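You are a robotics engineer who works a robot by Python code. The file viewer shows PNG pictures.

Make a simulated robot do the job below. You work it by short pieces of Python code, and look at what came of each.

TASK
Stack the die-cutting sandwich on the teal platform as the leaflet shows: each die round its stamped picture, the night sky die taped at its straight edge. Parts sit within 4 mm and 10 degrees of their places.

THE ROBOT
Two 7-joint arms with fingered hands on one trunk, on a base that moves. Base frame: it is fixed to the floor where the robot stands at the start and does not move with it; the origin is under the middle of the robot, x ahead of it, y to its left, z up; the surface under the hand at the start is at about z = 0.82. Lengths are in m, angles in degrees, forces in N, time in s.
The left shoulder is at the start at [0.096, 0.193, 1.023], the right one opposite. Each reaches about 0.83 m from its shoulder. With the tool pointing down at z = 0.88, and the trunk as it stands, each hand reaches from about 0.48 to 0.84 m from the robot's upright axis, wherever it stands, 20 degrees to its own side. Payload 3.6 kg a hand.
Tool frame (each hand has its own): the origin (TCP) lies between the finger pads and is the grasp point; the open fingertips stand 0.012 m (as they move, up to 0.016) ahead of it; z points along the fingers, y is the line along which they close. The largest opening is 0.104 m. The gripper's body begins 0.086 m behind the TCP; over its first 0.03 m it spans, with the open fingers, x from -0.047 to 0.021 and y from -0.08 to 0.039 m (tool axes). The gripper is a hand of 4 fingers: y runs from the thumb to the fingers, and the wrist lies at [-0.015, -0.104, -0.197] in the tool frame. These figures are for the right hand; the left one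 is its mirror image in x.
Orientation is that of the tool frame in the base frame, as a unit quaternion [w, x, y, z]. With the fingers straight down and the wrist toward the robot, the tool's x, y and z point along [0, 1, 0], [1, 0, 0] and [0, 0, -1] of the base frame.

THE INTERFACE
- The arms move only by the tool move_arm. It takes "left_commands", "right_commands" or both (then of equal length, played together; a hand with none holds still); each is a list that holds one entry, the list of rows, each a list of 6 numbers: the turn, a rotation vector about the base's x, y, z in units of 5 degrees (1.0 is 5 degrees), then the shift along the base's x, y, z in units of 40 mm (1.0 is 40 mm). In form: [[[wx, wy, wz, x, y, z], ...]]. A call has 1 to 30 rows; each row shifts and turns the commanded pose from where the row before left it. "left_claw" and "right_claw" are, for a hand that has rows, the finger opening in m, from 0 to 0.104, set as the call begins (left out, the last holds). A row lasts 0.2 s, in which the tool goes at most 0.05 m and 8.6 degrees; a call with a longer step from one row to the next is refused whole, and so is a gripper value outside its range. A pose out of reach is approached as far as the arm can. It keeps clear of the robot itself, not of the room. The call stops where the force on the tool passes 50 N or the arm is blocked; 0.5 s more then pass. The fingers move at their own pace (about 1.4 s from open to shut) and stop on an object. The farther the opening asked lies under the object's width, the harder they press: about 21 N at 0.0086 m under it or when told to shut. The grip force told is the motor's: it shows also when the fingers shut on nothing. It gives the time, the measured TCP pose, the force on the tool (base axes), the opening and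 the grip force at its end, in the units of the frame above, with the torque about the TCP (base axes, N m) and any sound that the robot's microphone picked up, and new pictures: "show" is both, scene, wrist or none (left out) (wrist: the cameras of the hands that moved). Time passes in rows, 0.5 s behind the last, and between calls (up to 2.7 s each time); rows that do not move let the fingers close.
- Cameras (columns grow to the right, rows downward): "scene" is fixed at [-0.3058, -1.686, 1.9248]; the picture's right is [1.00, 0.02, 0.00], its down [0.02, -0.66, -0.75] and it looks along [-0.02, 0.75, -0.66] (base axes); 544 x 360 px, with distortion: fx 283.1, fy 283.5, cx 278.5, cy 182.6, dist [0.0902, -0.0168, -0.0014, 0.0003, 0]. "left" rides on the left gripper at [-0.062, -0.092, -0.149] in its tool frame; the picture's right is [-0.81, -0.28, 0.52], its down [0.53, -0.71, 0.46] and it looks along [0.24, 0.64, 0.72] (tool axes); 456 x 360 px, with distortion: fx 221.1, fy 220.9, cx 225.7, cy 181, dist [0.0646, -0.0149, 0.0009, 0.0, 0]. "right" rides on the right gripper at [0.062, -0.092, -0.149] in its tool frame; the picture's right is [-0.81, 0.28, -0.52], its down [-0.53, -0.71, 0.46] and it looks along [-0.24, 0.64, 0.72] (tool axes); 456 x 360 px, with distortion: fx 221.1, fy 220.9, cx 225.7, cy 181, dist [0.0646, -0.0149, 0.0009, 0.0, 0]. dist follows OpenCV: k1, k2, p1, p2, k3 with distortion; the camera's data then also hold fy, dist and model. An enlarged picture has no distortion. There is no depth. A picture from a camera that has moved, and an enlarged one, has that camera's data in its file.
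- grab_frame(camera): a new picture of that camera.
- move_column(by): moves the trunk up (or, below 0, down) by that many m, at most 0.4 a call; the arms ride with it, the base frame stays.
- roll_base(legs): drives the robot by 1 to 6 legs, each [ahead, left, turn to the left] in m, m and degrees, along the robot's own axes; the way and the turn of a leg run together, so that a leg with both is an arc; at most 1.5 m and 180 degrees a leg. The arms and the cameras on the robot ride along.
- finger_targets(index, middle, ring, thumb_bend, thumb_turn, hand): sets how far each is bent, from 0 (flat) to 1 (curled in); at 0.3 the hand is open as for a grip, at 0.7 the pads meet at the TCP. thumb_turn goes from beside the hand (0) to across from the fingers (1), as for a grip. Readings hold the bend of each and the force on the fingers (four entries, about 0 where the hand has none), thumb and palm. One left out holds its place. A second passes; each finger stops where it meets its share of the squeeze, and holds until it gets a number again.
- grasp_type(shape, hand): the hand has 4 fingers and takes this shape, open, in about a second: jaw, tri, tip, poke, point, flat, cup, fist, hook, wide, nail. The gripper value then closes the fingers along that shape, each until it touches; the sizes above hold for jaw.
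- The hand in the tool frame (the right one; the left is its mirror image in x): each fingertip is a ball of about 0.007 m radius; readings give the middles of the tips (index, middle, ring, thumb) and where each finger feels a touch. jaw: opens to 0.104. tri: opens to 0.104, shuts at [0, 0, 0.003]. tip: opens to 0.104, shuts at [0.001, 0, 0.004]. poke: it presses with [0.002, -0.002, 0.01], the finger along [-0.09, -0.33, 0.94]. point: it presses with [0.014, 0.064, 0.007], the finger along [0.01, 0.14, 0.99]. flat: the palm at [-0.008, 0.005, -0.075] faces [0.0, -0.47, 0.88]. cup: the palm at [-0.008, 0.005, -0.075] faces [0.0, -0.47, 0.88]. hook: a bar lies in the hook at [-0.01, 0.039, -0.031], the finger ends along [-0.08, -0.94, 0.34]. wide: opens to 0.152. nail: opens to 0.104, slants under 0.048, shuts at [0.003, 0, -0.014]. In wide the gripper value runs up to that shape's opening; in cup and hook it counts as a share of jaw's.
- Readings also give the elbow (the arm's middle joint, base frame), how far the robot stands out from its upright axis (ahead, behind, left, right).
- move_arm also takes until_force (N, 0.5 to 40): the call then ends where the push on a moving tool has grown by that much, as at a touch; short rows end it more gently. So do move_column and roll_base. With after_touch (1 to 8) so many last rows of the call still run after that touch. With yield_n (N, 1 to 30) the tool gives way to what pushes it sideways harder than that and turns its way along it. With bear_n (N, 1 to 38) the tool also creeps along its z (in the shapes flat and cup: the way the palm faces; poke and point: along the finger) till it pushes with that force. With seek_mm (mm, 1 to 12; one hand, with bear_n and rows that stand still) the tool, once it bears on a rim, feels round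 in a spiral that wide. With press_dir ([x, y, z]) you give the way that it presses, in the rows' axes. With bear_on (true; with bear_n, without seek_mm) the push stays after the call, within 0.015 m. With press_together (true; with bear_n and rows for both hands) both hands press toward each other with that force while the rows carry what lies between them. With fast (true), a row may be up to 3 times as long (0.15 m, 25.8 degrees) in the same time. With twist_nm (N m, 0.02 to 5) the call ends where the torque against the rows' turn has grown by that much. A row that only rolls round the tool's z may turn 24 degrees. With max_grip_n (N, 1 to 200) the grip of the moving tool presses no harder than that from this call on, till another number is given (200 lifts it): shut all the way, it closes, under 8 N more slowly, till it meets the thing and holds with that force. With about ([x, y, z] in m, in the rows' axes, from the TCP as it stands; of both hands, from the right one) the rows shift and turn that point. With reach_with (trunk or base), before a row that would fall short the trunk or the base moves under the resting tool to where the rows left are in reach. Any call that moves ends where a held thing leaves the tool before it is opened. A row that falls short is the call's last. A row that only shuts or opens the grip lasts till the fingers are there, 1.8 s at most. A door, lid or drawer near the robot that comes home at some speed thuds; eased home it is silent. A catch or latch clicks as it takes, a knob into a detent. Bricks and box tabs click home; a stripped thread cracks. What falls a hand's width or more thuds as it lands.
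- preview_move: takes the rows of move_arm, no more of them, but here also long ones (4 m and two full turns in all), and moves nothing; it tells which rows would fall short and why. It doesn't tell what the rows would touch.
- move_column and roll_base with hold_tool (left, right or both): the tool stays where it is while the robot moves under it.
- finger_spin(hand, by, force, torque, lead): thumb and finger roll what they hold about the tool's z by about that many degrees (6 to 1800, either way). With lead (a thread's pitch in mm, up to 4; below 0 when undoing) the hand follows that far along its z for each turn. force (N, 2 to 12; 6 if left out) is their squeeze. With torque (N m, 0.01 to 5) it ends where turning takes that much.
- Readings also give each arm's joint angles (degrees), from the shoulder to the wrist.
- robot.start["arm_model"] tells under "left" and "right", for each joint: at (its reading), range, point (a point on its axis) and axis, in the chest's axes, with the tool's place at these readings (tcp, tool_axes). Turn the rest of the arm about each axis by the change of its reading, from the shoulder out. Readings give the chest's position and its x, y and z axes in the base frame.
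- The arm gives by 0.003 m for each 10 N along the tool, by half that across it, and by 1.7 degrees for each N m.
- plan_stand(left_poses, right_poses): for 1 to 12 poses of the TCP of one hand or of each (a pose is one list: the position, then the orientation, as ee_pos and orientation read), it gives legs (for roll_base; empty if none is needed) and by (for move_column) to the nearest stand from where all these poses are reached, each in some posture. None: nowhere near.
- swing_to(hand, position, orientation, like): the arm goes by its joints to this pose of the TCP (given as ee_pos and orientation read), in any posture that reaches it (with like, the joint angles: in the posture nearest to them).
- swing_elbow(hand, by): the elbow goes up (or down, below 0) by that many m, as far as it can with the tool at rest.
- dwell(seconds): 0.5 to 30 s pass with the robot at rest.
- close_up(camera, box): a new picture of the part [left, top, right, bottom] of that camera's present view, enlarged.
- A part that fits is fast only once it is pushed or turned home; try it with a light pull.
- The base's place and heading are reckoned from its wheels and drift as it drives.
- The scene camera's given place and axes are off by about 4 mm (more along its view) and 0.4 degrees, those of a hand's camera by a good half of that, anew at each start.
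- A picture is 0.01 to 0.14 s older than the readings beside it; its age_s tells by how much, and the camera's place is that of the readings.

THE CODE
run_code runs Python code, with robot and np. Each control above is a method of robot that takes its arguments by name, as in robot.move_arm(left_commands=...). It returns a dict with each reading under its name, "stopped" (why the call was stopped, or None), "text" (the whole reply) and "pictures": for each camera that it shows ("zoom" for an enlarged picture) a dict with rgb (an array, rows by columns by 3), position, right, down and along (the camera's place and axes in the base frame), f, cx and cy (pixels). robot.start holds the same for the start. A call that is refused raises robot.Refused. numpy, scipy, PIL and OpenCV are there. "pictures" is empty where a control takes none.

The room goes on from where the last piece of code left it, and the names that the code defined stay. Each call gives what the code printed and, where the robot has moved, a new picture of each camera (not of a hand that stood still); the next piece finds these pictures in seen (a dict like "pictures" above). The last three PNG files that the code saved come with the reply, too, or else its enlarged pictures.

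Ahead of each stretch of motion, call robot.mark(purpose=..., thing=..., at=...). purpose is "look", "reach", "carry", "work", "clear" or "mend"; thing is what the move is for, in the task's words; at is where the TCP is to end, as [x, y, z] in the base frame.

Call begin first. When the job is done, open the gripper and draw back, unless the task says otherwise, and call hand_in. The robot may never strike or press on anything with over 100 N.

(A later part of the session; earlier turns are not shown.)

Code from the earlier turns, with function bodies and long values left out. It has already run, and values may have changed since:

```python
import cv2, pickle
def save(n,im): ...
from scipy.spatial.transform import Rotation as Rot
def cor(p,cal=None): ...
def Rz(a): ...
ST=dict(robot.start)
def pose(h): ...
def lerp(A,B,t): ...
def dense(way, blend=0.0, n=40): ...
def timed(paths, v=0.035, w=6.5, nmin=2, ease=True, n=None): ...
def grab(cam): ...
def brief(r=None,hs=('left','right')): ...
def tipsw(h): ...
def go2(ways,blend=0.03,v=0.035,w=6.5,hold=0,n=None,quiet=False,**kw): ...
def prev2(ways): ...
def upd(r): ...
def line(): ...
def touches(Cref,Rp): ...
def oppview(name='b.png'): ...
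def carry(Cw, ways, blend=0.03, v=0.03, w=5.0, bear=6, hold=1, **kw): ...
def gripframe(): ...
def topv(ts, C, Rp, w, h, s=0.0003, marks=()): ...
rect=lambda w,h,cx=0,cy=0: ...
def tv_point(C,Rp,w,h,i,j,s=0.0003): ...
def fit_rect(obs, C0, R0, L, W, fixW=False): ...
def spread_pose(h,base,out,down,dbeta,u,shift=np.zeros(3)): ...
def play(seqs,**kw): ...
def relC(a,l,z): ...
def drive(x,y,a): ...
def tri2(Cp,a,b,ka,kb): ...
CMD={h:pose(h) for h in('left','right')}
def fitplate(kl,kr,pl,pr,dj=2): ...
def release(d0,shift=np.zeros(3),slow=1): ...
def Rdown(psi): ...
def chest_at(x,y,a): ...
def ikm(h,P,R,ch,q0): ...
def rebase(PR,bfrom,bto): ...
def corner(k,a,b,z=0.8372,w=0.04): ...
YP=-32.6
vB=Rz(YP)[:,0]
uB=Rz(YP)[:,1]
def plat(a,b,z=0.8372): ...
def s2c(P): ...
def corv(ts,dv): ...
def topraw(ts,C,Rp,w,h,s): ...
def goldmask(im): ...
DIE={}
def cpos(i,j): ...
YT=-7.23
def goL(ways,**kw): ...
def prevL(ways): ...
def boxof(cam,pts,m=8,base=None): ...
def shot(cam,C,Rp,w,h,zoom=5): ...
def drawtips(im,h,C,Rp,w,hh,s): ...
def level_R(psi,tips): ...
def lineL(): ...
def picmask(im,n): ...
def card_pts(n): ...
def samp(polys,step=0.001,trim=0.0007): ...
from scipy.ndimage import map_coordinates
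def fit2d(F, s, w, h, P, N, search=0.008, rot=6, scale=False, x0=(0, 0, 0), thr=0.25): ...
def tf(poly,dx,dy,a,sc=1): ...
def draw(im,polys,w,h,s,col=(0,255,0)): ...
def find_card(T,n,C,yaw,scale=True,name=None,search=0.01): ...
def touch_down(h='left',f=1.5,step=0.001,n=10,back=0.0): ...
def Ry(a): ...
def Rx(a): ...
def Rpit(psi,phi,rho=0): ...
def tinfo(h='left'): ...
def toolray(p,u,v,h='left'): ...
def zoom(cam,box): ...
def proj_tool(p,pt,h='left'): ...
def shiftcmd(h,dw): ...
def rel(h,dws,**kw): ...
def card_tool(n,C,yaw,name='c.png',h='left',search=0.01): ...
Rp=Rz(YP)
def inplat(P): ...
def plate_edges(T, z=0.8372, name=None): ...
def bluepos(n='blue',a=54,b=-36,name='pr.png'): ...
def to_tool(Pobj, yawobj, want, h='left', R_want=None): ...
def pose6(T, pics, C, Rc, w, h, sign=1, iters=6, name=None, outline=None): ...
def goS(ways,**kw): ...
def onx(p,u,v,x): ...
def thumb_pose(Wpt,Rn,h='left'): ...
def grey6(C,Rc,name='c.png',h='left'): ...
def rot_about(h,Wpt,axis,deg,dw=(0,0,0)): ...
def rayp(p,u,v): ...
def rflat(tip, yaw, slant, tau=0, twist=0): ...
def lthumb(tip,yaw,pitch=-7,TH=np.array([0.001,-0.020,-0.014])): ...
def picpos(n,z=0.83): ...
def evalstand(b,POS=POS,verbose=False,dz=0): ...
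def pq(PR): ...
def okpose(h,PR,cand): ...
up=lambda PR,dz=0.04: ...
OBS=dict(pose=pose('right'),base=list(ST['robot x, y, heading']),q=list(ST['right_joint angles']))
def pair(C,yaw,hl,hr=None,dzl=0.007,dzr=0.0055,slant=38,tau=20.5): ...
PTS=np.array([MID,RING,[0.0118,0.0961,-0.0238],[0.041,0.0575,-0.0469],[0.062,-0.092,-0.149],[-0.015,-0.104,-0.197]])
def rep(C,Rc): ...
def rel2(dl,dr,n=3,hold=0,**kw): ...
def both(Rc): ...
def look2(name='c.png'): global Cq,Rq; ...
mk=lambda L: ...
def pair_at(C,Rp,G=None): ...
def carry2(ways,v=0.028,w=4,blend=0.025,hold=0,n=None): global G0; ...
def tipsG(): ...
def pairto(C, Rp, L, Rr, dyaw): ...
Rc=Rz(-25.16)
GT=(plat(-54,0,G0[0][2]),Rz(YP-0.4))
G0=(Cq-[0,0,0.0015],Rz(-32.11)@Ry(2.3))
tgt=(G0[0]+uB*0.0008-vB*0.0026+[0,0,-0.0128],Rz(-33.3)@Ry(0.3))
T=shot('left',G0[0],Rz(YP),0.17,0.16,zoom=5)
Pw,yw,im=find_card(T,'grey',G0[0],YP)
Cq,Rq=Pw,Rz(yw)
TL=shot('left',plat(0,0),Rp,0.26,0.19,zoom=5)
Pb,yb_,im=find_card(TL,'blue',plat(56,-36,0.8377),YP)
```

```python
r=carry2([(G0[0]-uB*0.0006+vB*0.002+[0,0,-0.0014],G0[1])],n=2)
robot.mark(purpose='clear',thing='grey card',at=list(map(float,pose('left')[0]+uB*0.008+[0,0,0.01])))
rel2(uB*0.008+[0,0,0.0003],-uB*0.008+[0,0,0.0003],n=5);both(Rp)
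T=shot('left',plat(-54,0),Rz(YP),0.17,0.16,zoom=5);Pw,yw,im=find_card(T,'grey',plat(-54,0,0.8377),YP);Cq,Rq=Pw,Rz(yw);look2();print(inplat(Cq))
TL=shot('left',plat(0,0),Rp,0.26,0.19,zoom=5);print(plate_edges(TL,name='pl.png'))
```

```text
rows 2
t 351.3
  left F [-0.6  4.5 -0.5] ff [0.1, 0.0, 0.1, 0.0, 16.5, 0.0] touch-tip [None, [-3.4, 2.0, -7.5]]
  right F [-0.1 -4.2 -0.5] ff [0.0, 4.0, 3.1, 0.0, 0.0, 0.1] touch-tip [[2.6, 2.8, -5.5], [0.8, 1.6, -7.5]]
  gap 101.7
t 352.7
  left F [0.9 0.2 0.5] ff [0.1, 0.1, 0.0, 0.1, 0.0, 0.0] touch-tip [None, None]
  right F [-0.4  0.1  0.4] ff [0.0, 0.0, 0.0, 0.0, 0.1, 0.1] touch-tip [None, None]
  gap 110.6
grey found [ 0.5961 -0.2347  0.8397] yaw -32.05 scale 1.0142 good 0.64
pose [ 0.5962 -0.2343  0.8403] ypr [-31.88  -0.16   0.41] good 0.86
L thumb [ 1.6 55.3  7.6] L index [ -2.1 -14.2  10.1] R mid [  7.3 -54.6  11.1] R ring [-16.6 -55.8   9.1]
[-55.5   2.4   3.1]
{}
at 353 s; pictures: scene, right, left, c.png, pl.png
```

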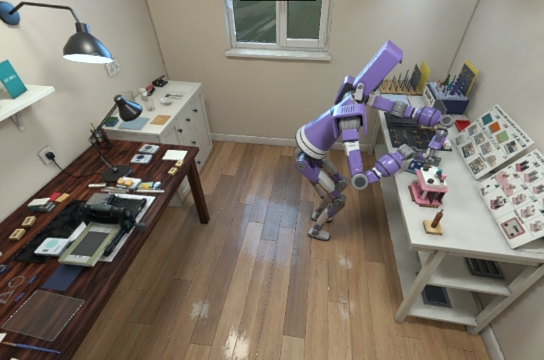

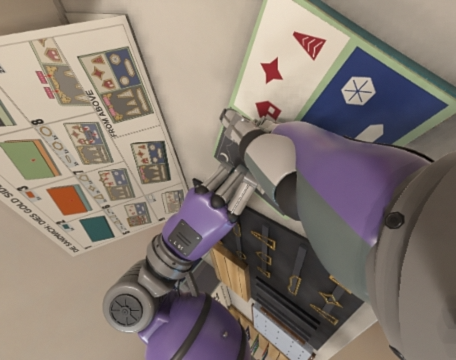

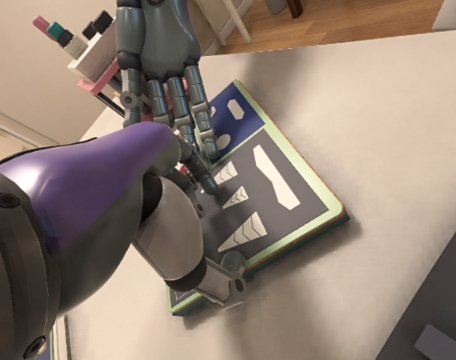

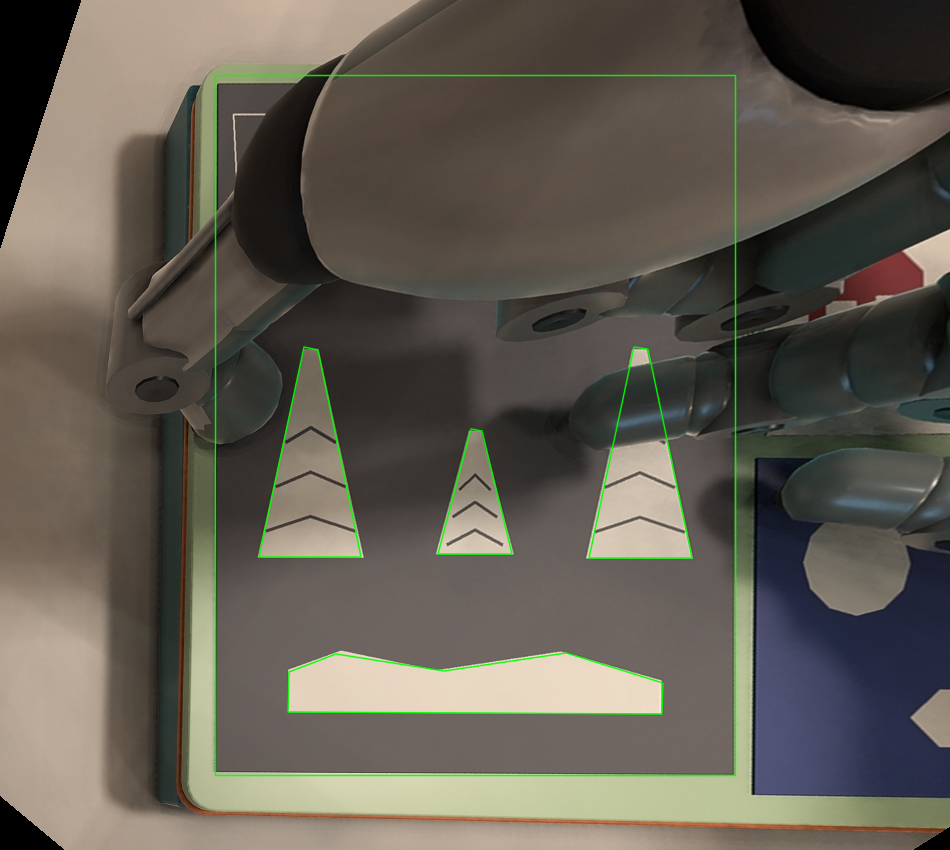

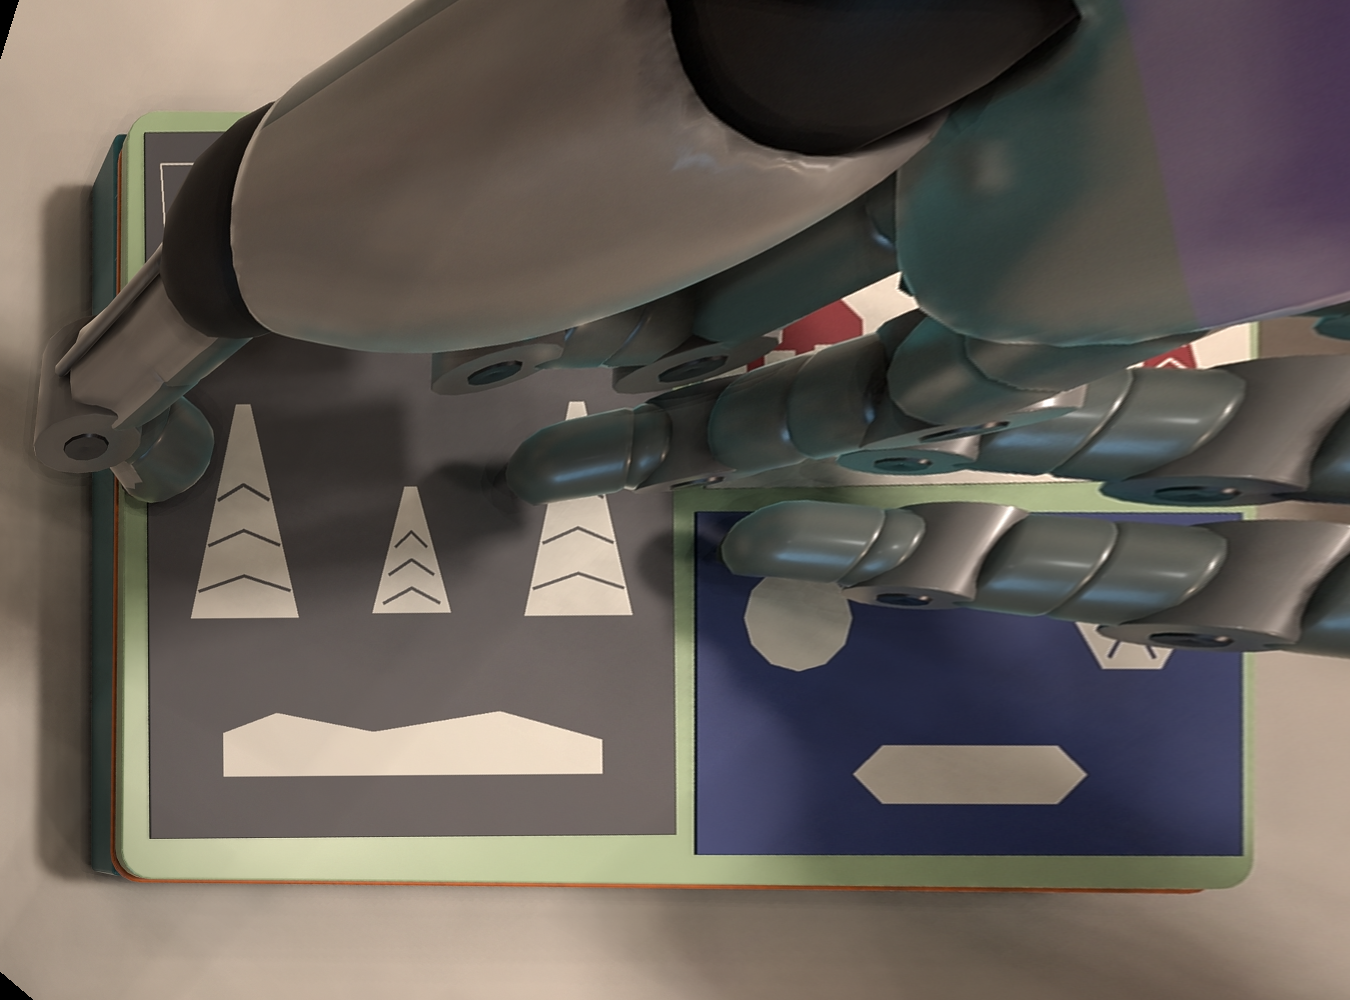

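```python
rel2(uB*0.002+[0,0,0.012],-uB*0.004+[0,0,0.012],n=2)
r=upd(robot.move_column(by=0.09));brief(r)
for h in CMD: CMD[h]=pose(h)
Po,Ro=OBS['pose']
wr=[(CMD['right'][0]+[-0.02,-0.04,0.02],CMD['right'][1]),(Po+[0,0.04,0.03],Ro),(Po,Ro)]
path=timed([dense([CMD['right']]+wr[1:],0.03)],0.04,7)[0];q=ST['right_joint angles'];ch=(np.array(ST['chest position']),np.array(ST['chest axes']).T)
for P,R in path[::3]+[path[-1]]:
    q,e,m,pts=ikm('right',P,R,ch,q);W=P+PTS@R.T
    print(np.round(q),'%.3f'%e,'mid',np.round(W[0],2),'cam',np.round(W[4],2),'wr',np.round(W[5],2),'el',np.round(pts[3],2))
prev2([{'right':w_} for w_ in wr[1:]])
```

```text
left pos [0.6067, -0.2135, 0.9425] F [0.2, -0.1, 1.1] open 0.0568 grip 0.1 ff [0.0, 0.1, 0.0, 0.0, 0.1, 0.0] 
   q [93.5, 0.6, -33.5, 32.9, 71.7, -97.6, -91.3] elbow [0.4185, 0.0002, 1.1237]
right pos [0.5493, -0.2768, 1.0563] F [-0.5, -0.5, -0.6] open 0.0001 grip 0.0 ff [0.0, 0.1, 0.1, 0.0, 0.0, 0.0] 
   q [40.1, 19.8, -7.9, 119.9, 53.0, -66.4, 140.5] elbow [0.1333, -0.4228, 0.9336]
clock 355.2 base [0.0263, -0.0965, -12.3] chest [0.0688, -0.1076, 1.2197]
[ 40.  15.  -4. 120.  52. -71. 137.] 0.000 mid [ 0.57 -0.29  0.95] cam [ 0.45 -0.42  1.13] wr [ 0.37 -0.4   1.1 ] el [ 0.14 -0.4   0.93]
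[ 42.  26.  -8. 116.  61. -65. 125.] 0.000 mid [ 0.58 -0.32  0.96] cam [ 0.46 -0.43  1.14] wr [ 0.37 -0.43  1.11] el [ 0.13 -0.45  0.95]
[ 48.  39. -15. 111.  74. -58. 105.] 0.000 mid [ 0.59 -0.35  0.97] cam [ 0.46 -0.44  1.16] wr [ 0.39 -0.46  1.12] el [ 0.13 -0.51  1.  ]
[ 55.  47. -22. 106.  84. -56.  82.] 0.000 mid [ 0.61 -0.38  0.99] cam [ 0.46 -0.44  1.18] wr [ 0.4  -0.49  1.13] el [ 0.13 -0.54  1.04]
[ 61.  50. -26. 102.  89. -58.  61.] 0.000 mid [ 0.62 -0.4   1.02] cam [ 0.45 -0.44  1.2 ] wr [ 0.41 -0.51  1.15] el [ 0.14 -0.56  1.06]
[ 67.  53. -29. 100.  91. -61.  42.] 0.000 mid [ 0.63 -0.4   1.05] cam [ 0.44 -0.44  1.21] wr [ 0.42 -0.52  1.18] el [ 0.15 -0.57  1.08]
[ 71.  55. -33.  99.  91. -63.  24.] 0.000 mid [ 0.63 -0.4   1.07] cam [ 0.42 -0.43  1.21] wr [ 0.42 -0.53  1.2 ] el [ 0.15 -0.57  1.1 ]
[ 73.  58. -35.  99.  91. -64.   5.] 0.000 mid [ 0.62 -0.41  1.08] cam [ 0.4  -0.45  1.19] wr [ 0.41 -0.54  1.2 ] el [ 0.14 -0.58  1.11]
[ 69.  58. -32.  94.  93. -64.  -4.] 0.000 mid [ 0.62 -0.44  1.06] cam [ 0.4  -0.48  1.17] wr [ 0.41 -0.56  1.18] el [ 0.13 -0.58  1.1 ]
every row is in reach
at 355 s; pictures: scene, right, left
```

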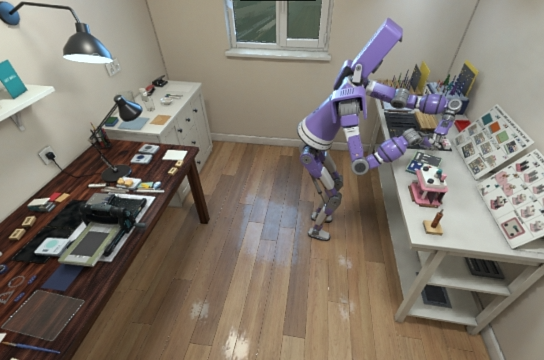

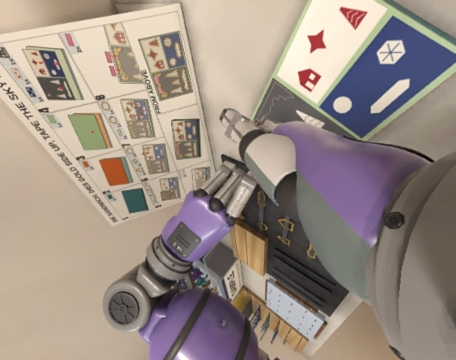

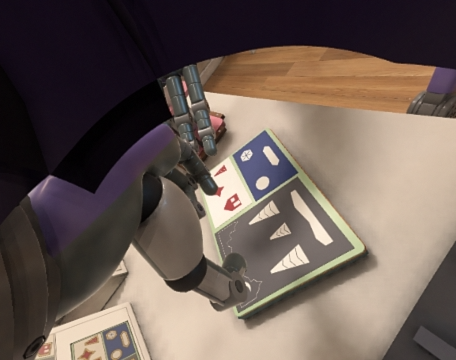

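```python
robot.mark(purpose="look",thing="the cards on the platform",at=[0.515,-0.449,1.025])
r=go2([{'right':w} for w in wr[1:]],v=0.04,w=7)
print(pose('right')[0],r['stopped'])
```

```text
right rows 23 err mm [ 0.9  1.8 -1.6] deg [-0.01 -0.03  0.16]
[ 0.5163 -0.4469  1.0233] None
at 360 s; pictures: scene, right
```

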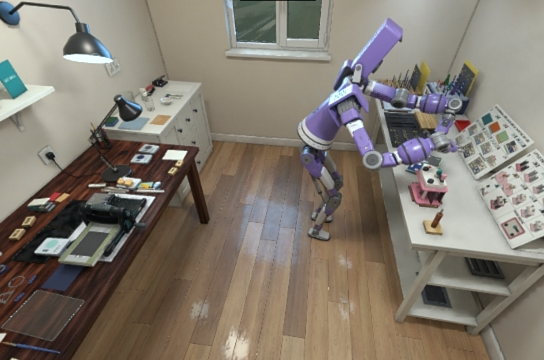

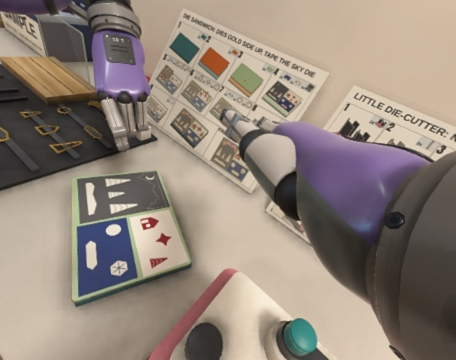

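```python
TP=shot('right',plat(0,0,0.8372),Rp,0.27,0.2,zoom=6)
print(plate_edges(TP,name='pe.png'))
for n,a,b in(('grey',-56,0),('white',54,36),('blue',54,-36)):
    Pr,yr,im=find_card(TP,n,plat(a,b,0.8377),YP,name='c_%s.png'%n if n=='grey' else None,scale=False);print(inplat(Pr))
```

```text
{'left': (-112.8, 40, 0.53), 'near': (-78.0, 95, -0.54), 'far': (74.8, 77, -0.4)}
grey found [ 0.5961 -0.2323  0.8377] yaw -31.83 scale 1.0000 good 0.62
[-57.2   1.3   0.5]
white found [ 0.5646 -0.3448  0.8377] yaw -31.36 scale 1.0000 good 0.79
[54.6 35.3  0.5]
blue found [ 0.5033 -0.304   0.8377] yaw -32.64 scale 1.0000 good 0.89
[ 53.3 -38.3   0.5]
at 360 s; pictures: pe.png, c_grey.png
```

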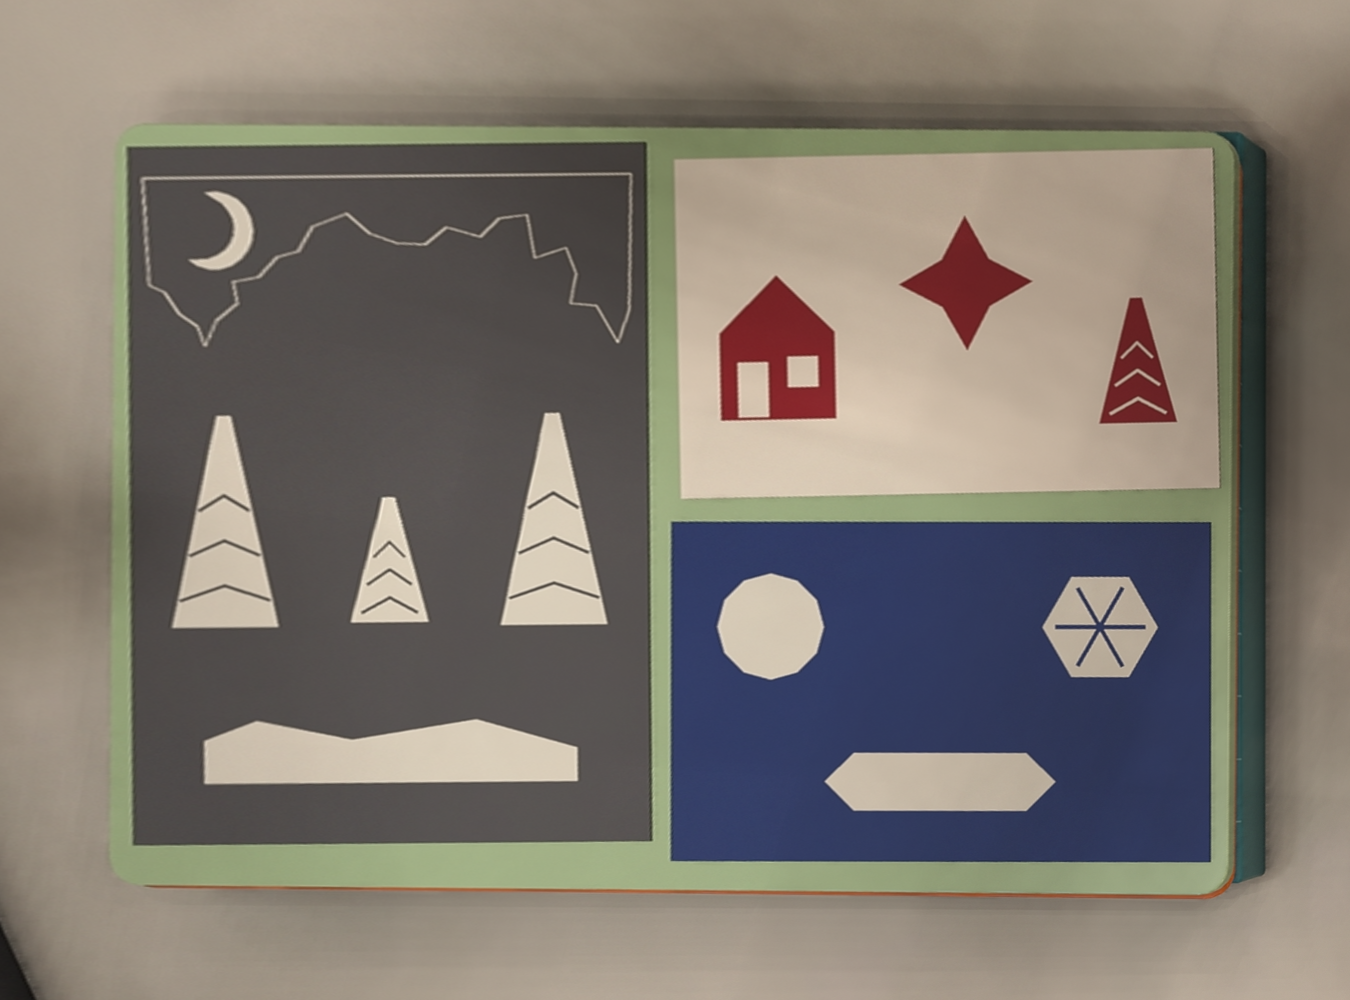

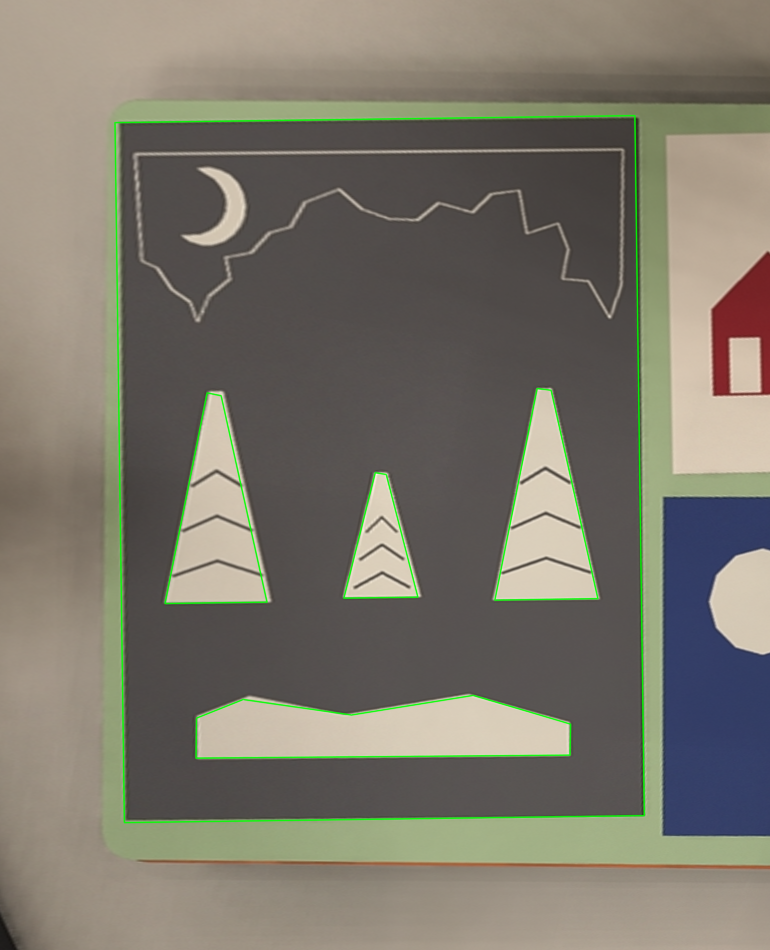

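```python
print(inplat(cor(TP[0])['position']))
ims=[]
for z in (0.8312,0.820):
    im=topv(TP,plat(110,0,z),Rz(YP),0.04,0.19,0.00015)
    draw(im,[rect(0.2245,0.1525,-0.11,0)],0.04,0.19,0.00015)
    ims.append(im)
z=0.8372
im=topv(TP,plat(110,0,z),Rz(YP),0.04,0.19,0.00015);draw(im,[rect(0.2245,0.1525,-0.11,0)],0.04,0.19,0.00015);ims.append(im)
save('pe.png',np.hstack(ims))
```

```text
[254.4 -33.1 331.4]
at 360 s; pictures: pe.png
```

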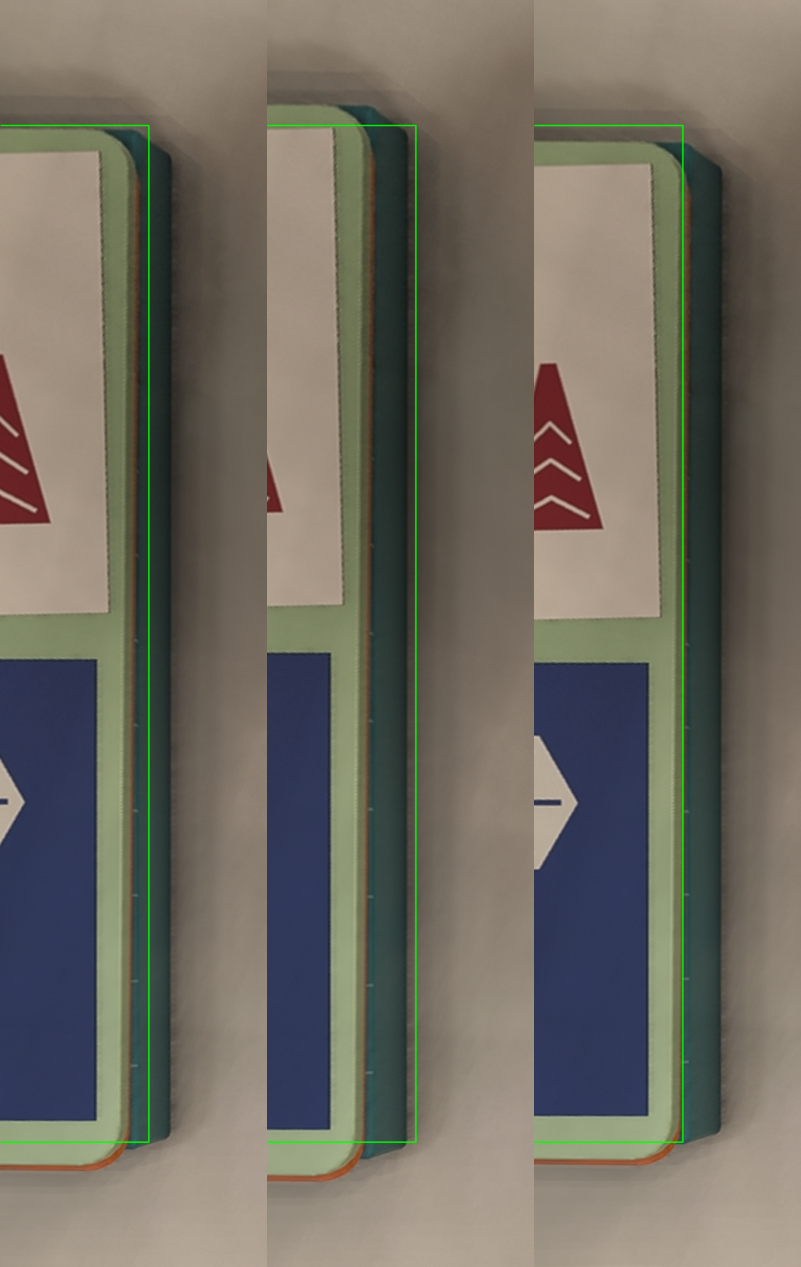

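```python
for n,d in DIE.items():
    print(n,{k:(np.round(np.array(v)*1000,1).tolist() if k in('C','poly') else (np.shape(v) if hasattr(v,'shape') else v)) for k,v in d.items()})
RT=Rz(YT)
TM=shot('right',np.array([0.62,0.02,0.8366]),RT,0.26,0.36,zoom=6)
im=topv(TM,np.array([0.62,0.02,0.8366]),RT,0.28,0.38,0.0003)
save('mat.png',im)
pl=grab('left');save('l.png',cv2.resize(pl['rgb'],None,fx=2,fy=2))
```

```text
tall1 {'C': [489.6, 100.1, 836.6], 'poly': [[-4.2, 29.3], [-15.6, -22.0], [15.2, -22.2], [4.5, 29.1]], 'pts': (3172, 2), 'yaw': -7.23}
star {'C': [486.4, 24.1, 836.6], 'poly': [[0.2, 21.3], [-7.6, 7.7], [-21.4, -0.3], [-7.8, -7.6], [-0.3, -21.4], [7.5, -7.8], [21.3, 0.2], [8.0, 7.4]], 'pts': (2538, 2), 'yaw': -7.23}
small2 {'C': [472.8, -48.2, 836.6], 'poly': [[-3.9, 19.2], [-12.6, -13.7], [-12.2, -14.3], [12.7, -14.1], [4.3, 18.9]], 'pts': (2169, 2), 'yaw': -7.23}
cloud {'C': [552.1, 56.3, 836.6], 'poly': [[-42.4, 5.9], [-42.2, -8.9], [43.1, -8.9], [42.7, 4.7], [19.4, 11.3], [-8.6, 7.6], [-28.0, 11.5]], 'pts': (4574, 2), 'yaw': -7.23}
small1 {'C': [624.4, 83.3, 836.6], 'poly': [[-4.0, 19.4], [-12.7, -13.9], [12.7, -13.9], [4.1, 19.2]], 'pts': (2170, 2), 'yaw': -7.23}
house {'C': [616.2, 13.8, 836.6], 'poly': [[-0.2, 23.0], [-15.6, 7.4], [-15.6, -15.7], [15.6, -15.8], [15.7, 7.3]], 'pts': (2734, 2), 'yaw': -7.23}
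tall2 {'C': [608.7, -55.9, 836.6], 'poly': [[-4.2, 29.5], [-15.6, -21.8], [15.2, -22.1], [4.5, 29.3]], 'pts': (3190, 2), 'yaw': -7.23}
circle {'C': [688.2, 69.5, 836.6], 'poly': [[-0.6, 14.8], [-7.3, 13.0], [-12.7, 7.7], [-14.8, -0.8], [-13.0, -7.3], [-8.2, -12.4], [0.2, -14.9], [7.4, -13.0], [12.8, -7.7], [14.9, 0.1], [12.8, 7.6], [7.7, 12.7]], 'pts': (2065, 2), 'yaw': -7.23}
banner {'C': [678.9, -39.5, 836.6], 'poly': [[-29.0, -0.2], [-19.3, -9.8], [19.0, -9.8], [28.7, -0.8], [29.0, 0.4], [19.7, 9.7], [-19.6, 9.9]], 'pts': (3107, 2), 'yaw': -7.23}
hex {'C': [721.4, -73.5, 829.6], 'poly': [[0.3, 16.2], [-13.7, 8.5], [-14.1, -8.1], [-0.5, -16.2], [13.9, -8.1], [14.1, 8.1]], 'pts': (2144, 2), 'yaw': -7.23}
sky {'C': [762.4, 34.5, 836.6], 'poly': [[-48.0, 10.1], [-46.6, -11.3], [-43.8, -12.7], [-40.9, -16.9], [-37.0, -19.7], [-35.7, -23.5], [-33.1, -18.5], [-28.9, -15.2], [-29.4, -10.7], [-24.6, -10.0], [-20.8, -5.9], [-16.5, -4.7], [-13.6, 0.1], [-7.3, 2.5], [-1.8, -1.7], [2.7, -3.4], [8.9, -3.7], [13.1, -0.4], [19.7, -2.3], [23.7, 1.4], [29.1, 1.9], [30.8, -6.5], [36.5, -4.7], [37.2, -5.2], [38.9, -9.7], [37.8, -15.7], [42.8, -16.3], [47.3, -23.6], [49.7, -17.3], [50.0, 10.3]], 'pts': (10476, 2), 'yaw': -7.23}
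at 360 s; pictures: mat.png, l.png
```

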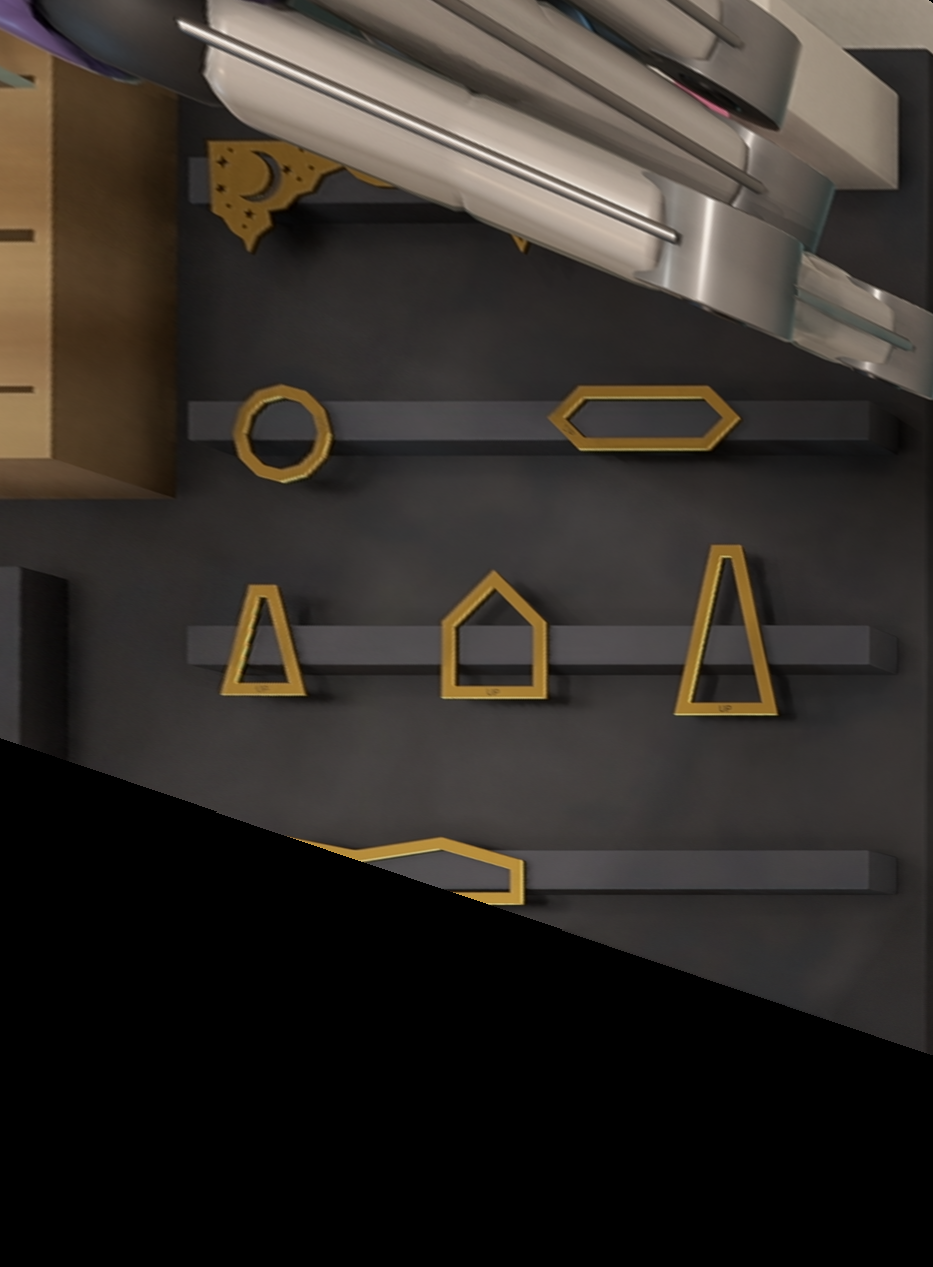

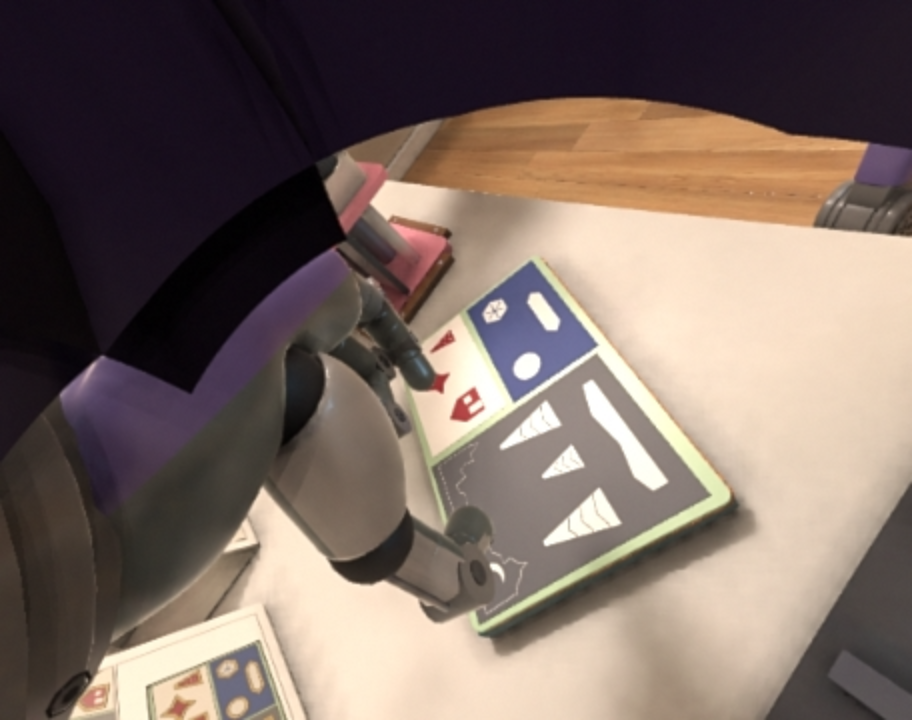

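```python
tinfo()
def inset(poly,d=0.0035):
    s=0.00005;p=np.asarray(poly);o=p.min(0)-0.002;m=np.zeros(tuple(int(v) for v in ((p.max(0)+0.002-o)/s)[::-1]),np.uint8)
    cv2.fillPoly(m,[np.int32(np.round((p-o)/s))],255);dt=cv2.distanceTransform(m,cv2.DIST_L2,5)
    c=max(cv2.findContours((dt>d/s).astype(np.uint8),cv2.RETR_EXTERNAL,cv2.CHAIN_APPROX_NONE)[0],key=len)
    return cv2.approxPolyDP(c,6,True)[:,0]*s+o
for n,d in DIE.items():
    d['poly']=np.array(d['poly']);d['inner']=None if n=='sky' else inset(d['poly'])
    P_,N_=samp([d['poly']],0.0007,0.0005)
    if d['inner'] is not None:
        P2,N2=samp([d['inner']],0.0007,0.0005);P_=np.r_[P_,P2];N_=np.r_[N_,-N2]
    d['S']=(P_,N_);d['wh']=2*np.abs(d['poly']).max(0)
def goldF(im):
    f=im.astype(np.float32);r,g,b=f[...,0],f[...,1],f[...,2]
    return np.clip(np.minimum(r-b,1.6*(g-b))/(r+30),0,0.6)
def die_find(n,cam,C,yaw,T=None,search=0.008,rot=8,name=None,scale=False,tips=True,mar=0.036,quiet=False):
    d=DIE[n];w,h=d['wh']+mar;s=0.00015;C=np.array(C,float)
    if T is None: T=shot(cam,C,Rz(yaw),w,h,zoom=6)
    im=topv(T,C,Rz(yaw),w,h,s)
    dx,dy,a,sc,q=fit2d(goldF(im),s,w,h,*d['S'],search=search,rot=rot,scale=scale)
    draw(im,[tf(p,dx,dy,a,sc) for p in [d['poly']]+([d['inner']] if d['inner'] is not None else [])],w,h,s)
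    if tips: drawtips(im,'left',C,Rz(yaw),w,h,s)
    if name: save(name,im)
    Pw=C+Rz(yaw)@[dy,-dx,0];o=cor(T[0])['position'];Pw=o+(Pw-o)/sc
    if not quiet: print(n,cam,'found',np.round(Pw,4),'yaw %.2f scale %.4f good %.2f'%(yaw+a,sc,q))
    return Pw,yaw+a,im,T
C=DIE['tall1']['C']
Hv=(np.array([C[0],C[1],0.875]),Rpit(YT,0))
ways=[(np.array([0.56,-0.06,0.94]),Rpit(-60,0)),(np.array([C[0],C[1]-0.02,0.91]),Rpit(YT-5,0)),Hv]
print(prevL(ways))
```

```text
t 360.3 pos [0.6073, -0.2142, 0.944] F [-0.1, 0.4, 0.8] open 0.0568 grip 0.0 ff [0.0, 0.0, 0.1, 0.1, 0.1, 0.0]
   tips mm [[0.0, 34.9, -6.7], [8.7, -3.2, -47.0], [24.7, -6.7, -54.9], [-0.5, -36.4, -7.8]] z [0.9523 0.9911 0.9995 0.9501]
   touch-tip (tool mm) [None, None, None, None]
every row is in reach
{'stopped': None, 'text': 'every row is in reach\nleft fingertips at the last pose, as now bent (base frame): [[0.525, 0.095, 0.883], [0.488, 0.109, 0.923], [0.487, 0.125, 0.931], [0.455, 0.104, 0.885]]', 'every row is in reach': '', 'left fingertips at the last pose, as now bent (base frame)': [[0.525, 0.095, 0.883], [0.488, 0.109, 0.923], [0.487, 0.125, 0.931], [0.455, 0.104, 0.885]], 'pictures': {}}
at 360 s; pictures: scene
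```

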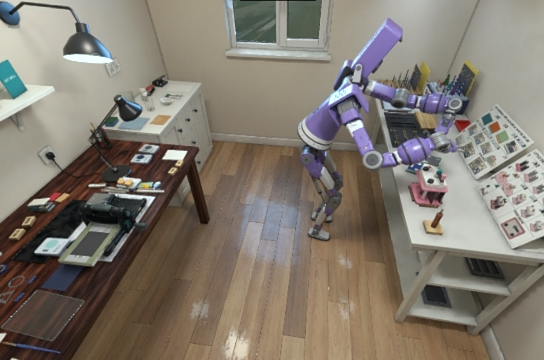

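```python
robot.mark(purpose="reach",thing="tall tree die",at=[round(float(C[0]),3),round(float(C[1]),3),0.82])
r=goS(ways,v=0.04,w=7.5,left_claw=0.046,max_grip_n=5)
tinfo()
Pd,yd,im,T=die_find('tall1','left',[C[0],C[1],0.8362],YT,name='d.png',scale=False)
Pd2,yd2,im2,_=die_find('tall1','left',[C[0],C[1],0.8362],YT,T=T,scale=True)
P,R=pose('left');print('in tool',np.round((Pd-P)@R*1000,1))
print(ST['left_joint_angles'] if 'left_joint_angles' in ST else [k for k in ST if 'joint' in k])
```

```text
left rows 18 err mm [ 0.3 -2.5  1.1] deg [-0.3   0.34  0.1 ]
t 364.4 pos [0.4899, 0.0976, 0.8761] F [0.1, 0.0, -0.6] open 0.0457 grip 0.1 ff [0.0, 0.0, 0.1, 0.0, 0.1, 0.0]
   tips mm [[-1.2, 30.3, -14.6], [8.7, -3.2, -47.0], [24.7, -6.7, -54.9], [-0.9, -31.7, -15.0]] z [0.8905 0.9231 0.9309 0.8913]
   touch-tip (tool mm) [None, None, None, None]
tall1 left found [0.4909 0.1021 0.8362] yaw -6.39 scale 1.0000 good 0.44
tall1 left found [0.4899 0.1016 0.8384] yaw -6.55 scale 1.0121 good 0.49
in tool [ 4.8  0.6 39.9]
['left_joint angles', 'right_joint angles', "left joints allow a turn about the tool's z of", "right joints allow a turn about the tool's z of"]
at 364 s; pictures: scene, left, d.png
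```

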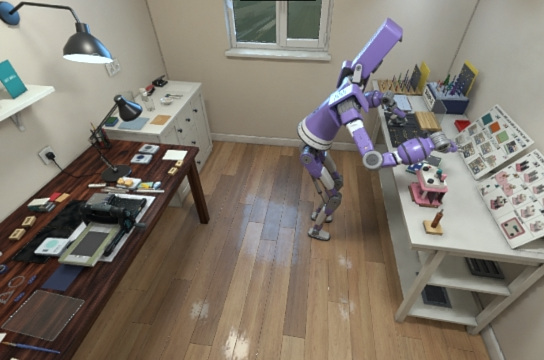

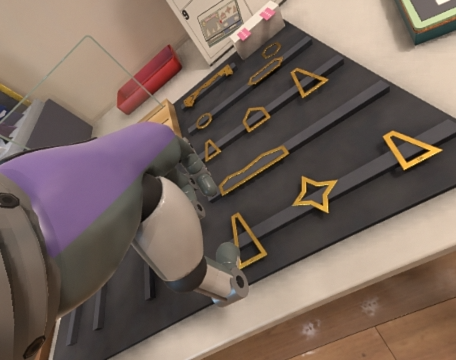

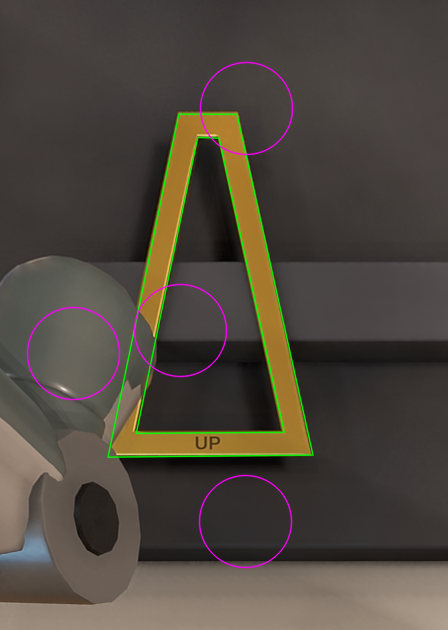

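```python
ZD=0.8362  # mid-thickness of a die on its rail
def tipmid():
    tp=np.array(ST['left_fingertips']);return (tp[0]+tp[3])/2
def aim(G,psi,zball,phi=0.0):
    # command so that the middle of the two balls comes over G (xy) at height zball
    return to_tool(np.array([G[0],G[1],zball]),psi,tipmid(),R_want=Rpit(psi,phi))
def dpt(Pd,yd,a,b): return Pd+Rz(yd)@np.array([b,-a,0])/1000
def report(G,psi):
    t=tipsw('left');m=(t[0]+t[3])/2;d=(m-G)@Rz(psi);ax=t[0]-t[3]
    print('balls mid - target: along %.1f left %.1f mm; ball z %.4f %.4f; axis yaw %.1f (want %.1f); sep %.1f'%(d[0]*1e3,d[1]*1e3,t[0,2],t[3,2],np.degrees(np.arctan2(ax[1],ax[0])),psi,np.linalg.norm(ax)*1e3))
G=dpt(Pd,yd,0.1,3.55)
w=aim(G,yd,0.8495)
r=goS([w],v=0.012)
Pd,yd,im,T=die_find('tall1','left',Pd,yd,name='d.png')
G=dpt(Pd,yd,0.1,3.55);report(G,yd);tinfo()
```

```text
left rows 6 err mm [ 1.  -1.5 -0.1] deg [-0.07  0.25 -0.25]
tall1 left found [0.4906 0.1018 0.8362] yaw -6.70 scale 1.0000 good 0.57
balls mid - target: along 0.7 left 1.3 mm; ball z 0.8481 0.8485; axis yaw -7.0 (want -6.7); sep 62.0
t 366.0 pos [0.4958, 0.1036, 0.8335] F [0.1, -0.8, 0.5] open 0.0457 grip 0.1 ff [0.0, 0.0, 0.0, 0.0, 0.0, 0.0]
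   tips mm [[-1.2, 30.3, -14.6], [8.7, -3.2, -47.0], [24.7, -6.7, -54.9], [-0.9, -31.7, -15.0]] z [0.8481 0.8805 0.8885 0.8485]
   touch-tip (tool mm) [None, None, None, None]
at 366 s; pictures: scene, left, d.png
```

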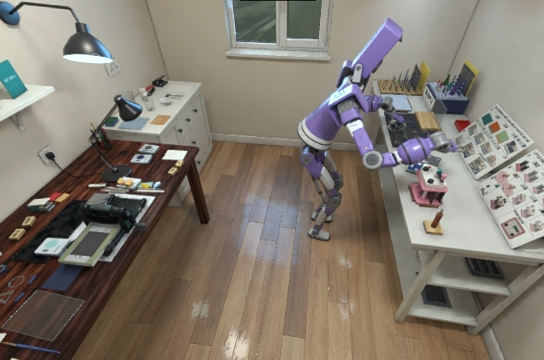

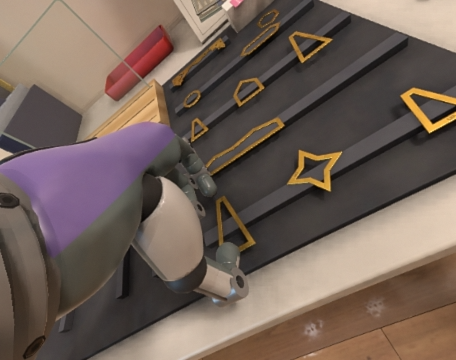

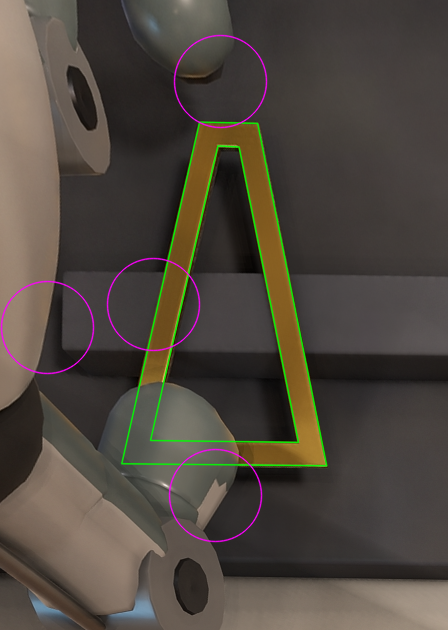

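```python
r=goS([aim(G,yd,0.8420)],v=0.004,hold=1)
report(G,yd);tinfo()
Pd,yd,im,T=die_find('tall1','left',Pd,yd,name='d.png')
```

```text
left rows 4 err mm [-0.2 -0.9 -0.1] deg [ 0.25  0.06 -0.2 ]
balls mid - target: along -1.3 left 0.4 mm; ball z 0.8419 0.8421; axis yaw -6.9 (want -6.7); sep 62.0
t 367.1 pos [0.4937, 0.1029, 0.8272] F [0.1, 0.8, 0.4] open 0.0456 grip 0.0 ff [0.0, 0.0, 0.0, 0.1, 0.1, 0.1]
   tips mm [[-1.2, 30.3, -14.6], [8.7, -3.2, -47.0], [24.7, -6.7, -54.9], [-0.9, -31.7, -15.0]] z [0.8419 0.8742 0.8822 0.8421]
   touch-tip (tool mm) [None, None, None, None]
tall1 left found [0.4905 0.1024 0.8362] yaw -4.28 scale 1.0000 good 0.39
at 367 s; pictures: scene, left, d.png
```

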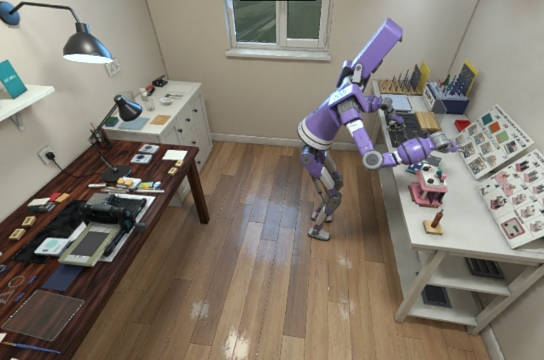

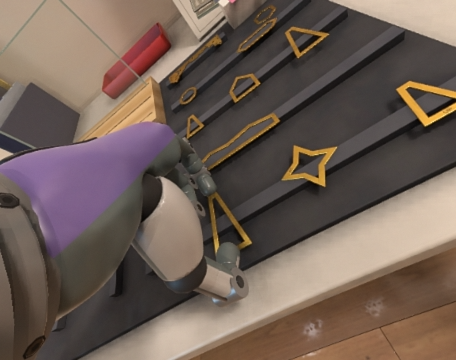

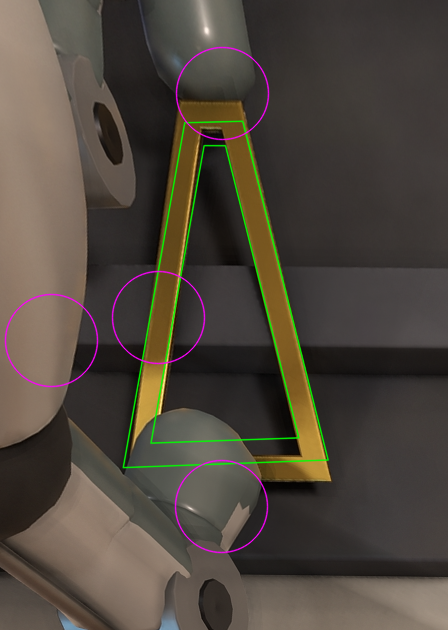

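```python
z=robot.close_up(camera='left',box=[185,170,285,270])['pictures']['zoom'];save('z.png',z['rgb'])
print(z['rgb'].shape)
```

```text
(360, 456, 3)
at 367 s; pictures: z.png
```

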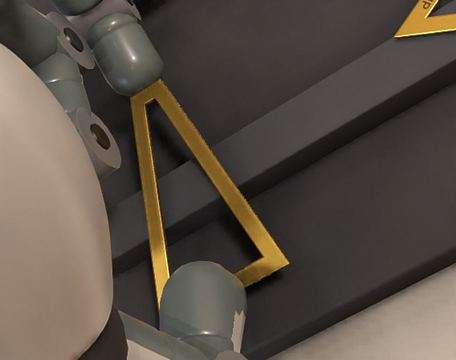

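```python
from scipy.optimize import least_squares
def die6(n,T,C,Rc,name=None,iters=6,rngs=(0.003,0.002,0.0012,0.0008,0.0006,0.0006,0.0005,0.0005),prior=2,mar=0.03,fixz=None):
    d=DIE[n];w,h=d['wh']+mar;s=0.00015;Pn,Nn=d['S'];o=cor(T[0])['position'];C=np.array(C,float)
    for it in range(iters):
        im=topv(T,C,Rc,w,h,s);F=cv2.GaussianBlur(goldF(im),(0,0),1.2)
        at=lambda Q: map_coordinates(F,[(h/2-Q[...,1])/s,(w/2+Q[...,0])/s],order=1,mode='nearest')
        rng=rngs[it];t=np.arange(-rng,rng+1e-9,0.00005)
        pr=at(Pn[:,None]+Nn[:,None]*(t[None,:,None]-0.0002))-at(Pn[:,None]+Nn[:,None]*(t[None,:,None]+0.0002))
        dd=t[pr.argmax(1)];st=pr.max(1);ok=(st>0.35*np.percentile(st,90))&(np.abs(dd)<rng-1e-6)
        def res(x):
            R2=Rc@Rot.from_rotvec(x[3:]).as_matrix();W=C+x[:3]+Pn[ok,1:2]*R2[:,0]-Pn[ok,0:1]*R2[:,1]
            k=((C-o)@Rc[:,2])/((W-o)@Rc[:,2]);Q=(o+(W-o)*k[:,None]-C)@Rc;Q=np.c_[-Q[:,1],Q[:,0]]
            return np.r_[(((Q-Pn[ok])*Nn[ok]).sum(1)-dd[ok])/0.0002,x[3:]*prior,0 if fixz is None else (C[2]+x[2]-fixz)/0.00005]
        x=least_squares(res,np.zeros(6),loss='cauchy',x_scale=[1e-3]*3+[1e-2]*3).x
        C=C+x[:3];Rc=Rc@Rot.from_rotvec(x[3:]).as_matrix()
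    im=topv(T,C,Rc,w,h,s);draw(im,[d['poly']]+([d['inner']] if d['inner'] is not None else []),w,h,s)
    if name: save(name,im)
    print('pose',np.round(C,4),'ypr',np.round(Rot.from_matrix(Rc).as_euler('ZYX',degrees=True),2),'good %.2f'%ok.mean());return C,Rc
C6,R6=die6('tall1',T,[0.4896,0.1019,0.837],Rz(-6.7)@Ry(-8),name='d.png',iters=8)
t=tipsw('left')
for nm,b in(('tip',29.2),('base',-22.1)):
    q=C6+R6[:,0]*b/1000;print(nm,np.round(q,4),'rel ball',np.round((q-t[0 if b>0 else 3])@Rz(-6.7)*1000,1))
```

```text
pose [0.4767 0.0956 0.8557] ypr [ -3.99   0.25 -12.28] good 0.65
tip [0.5058 0.0936 0.8556] rel ball [-17.1  -6.6  13.7]
base [0.4547 0.0971 0.8558] rel ball [-6.4 -9.3 13.7]
at 367 s; pictures: d.png
```

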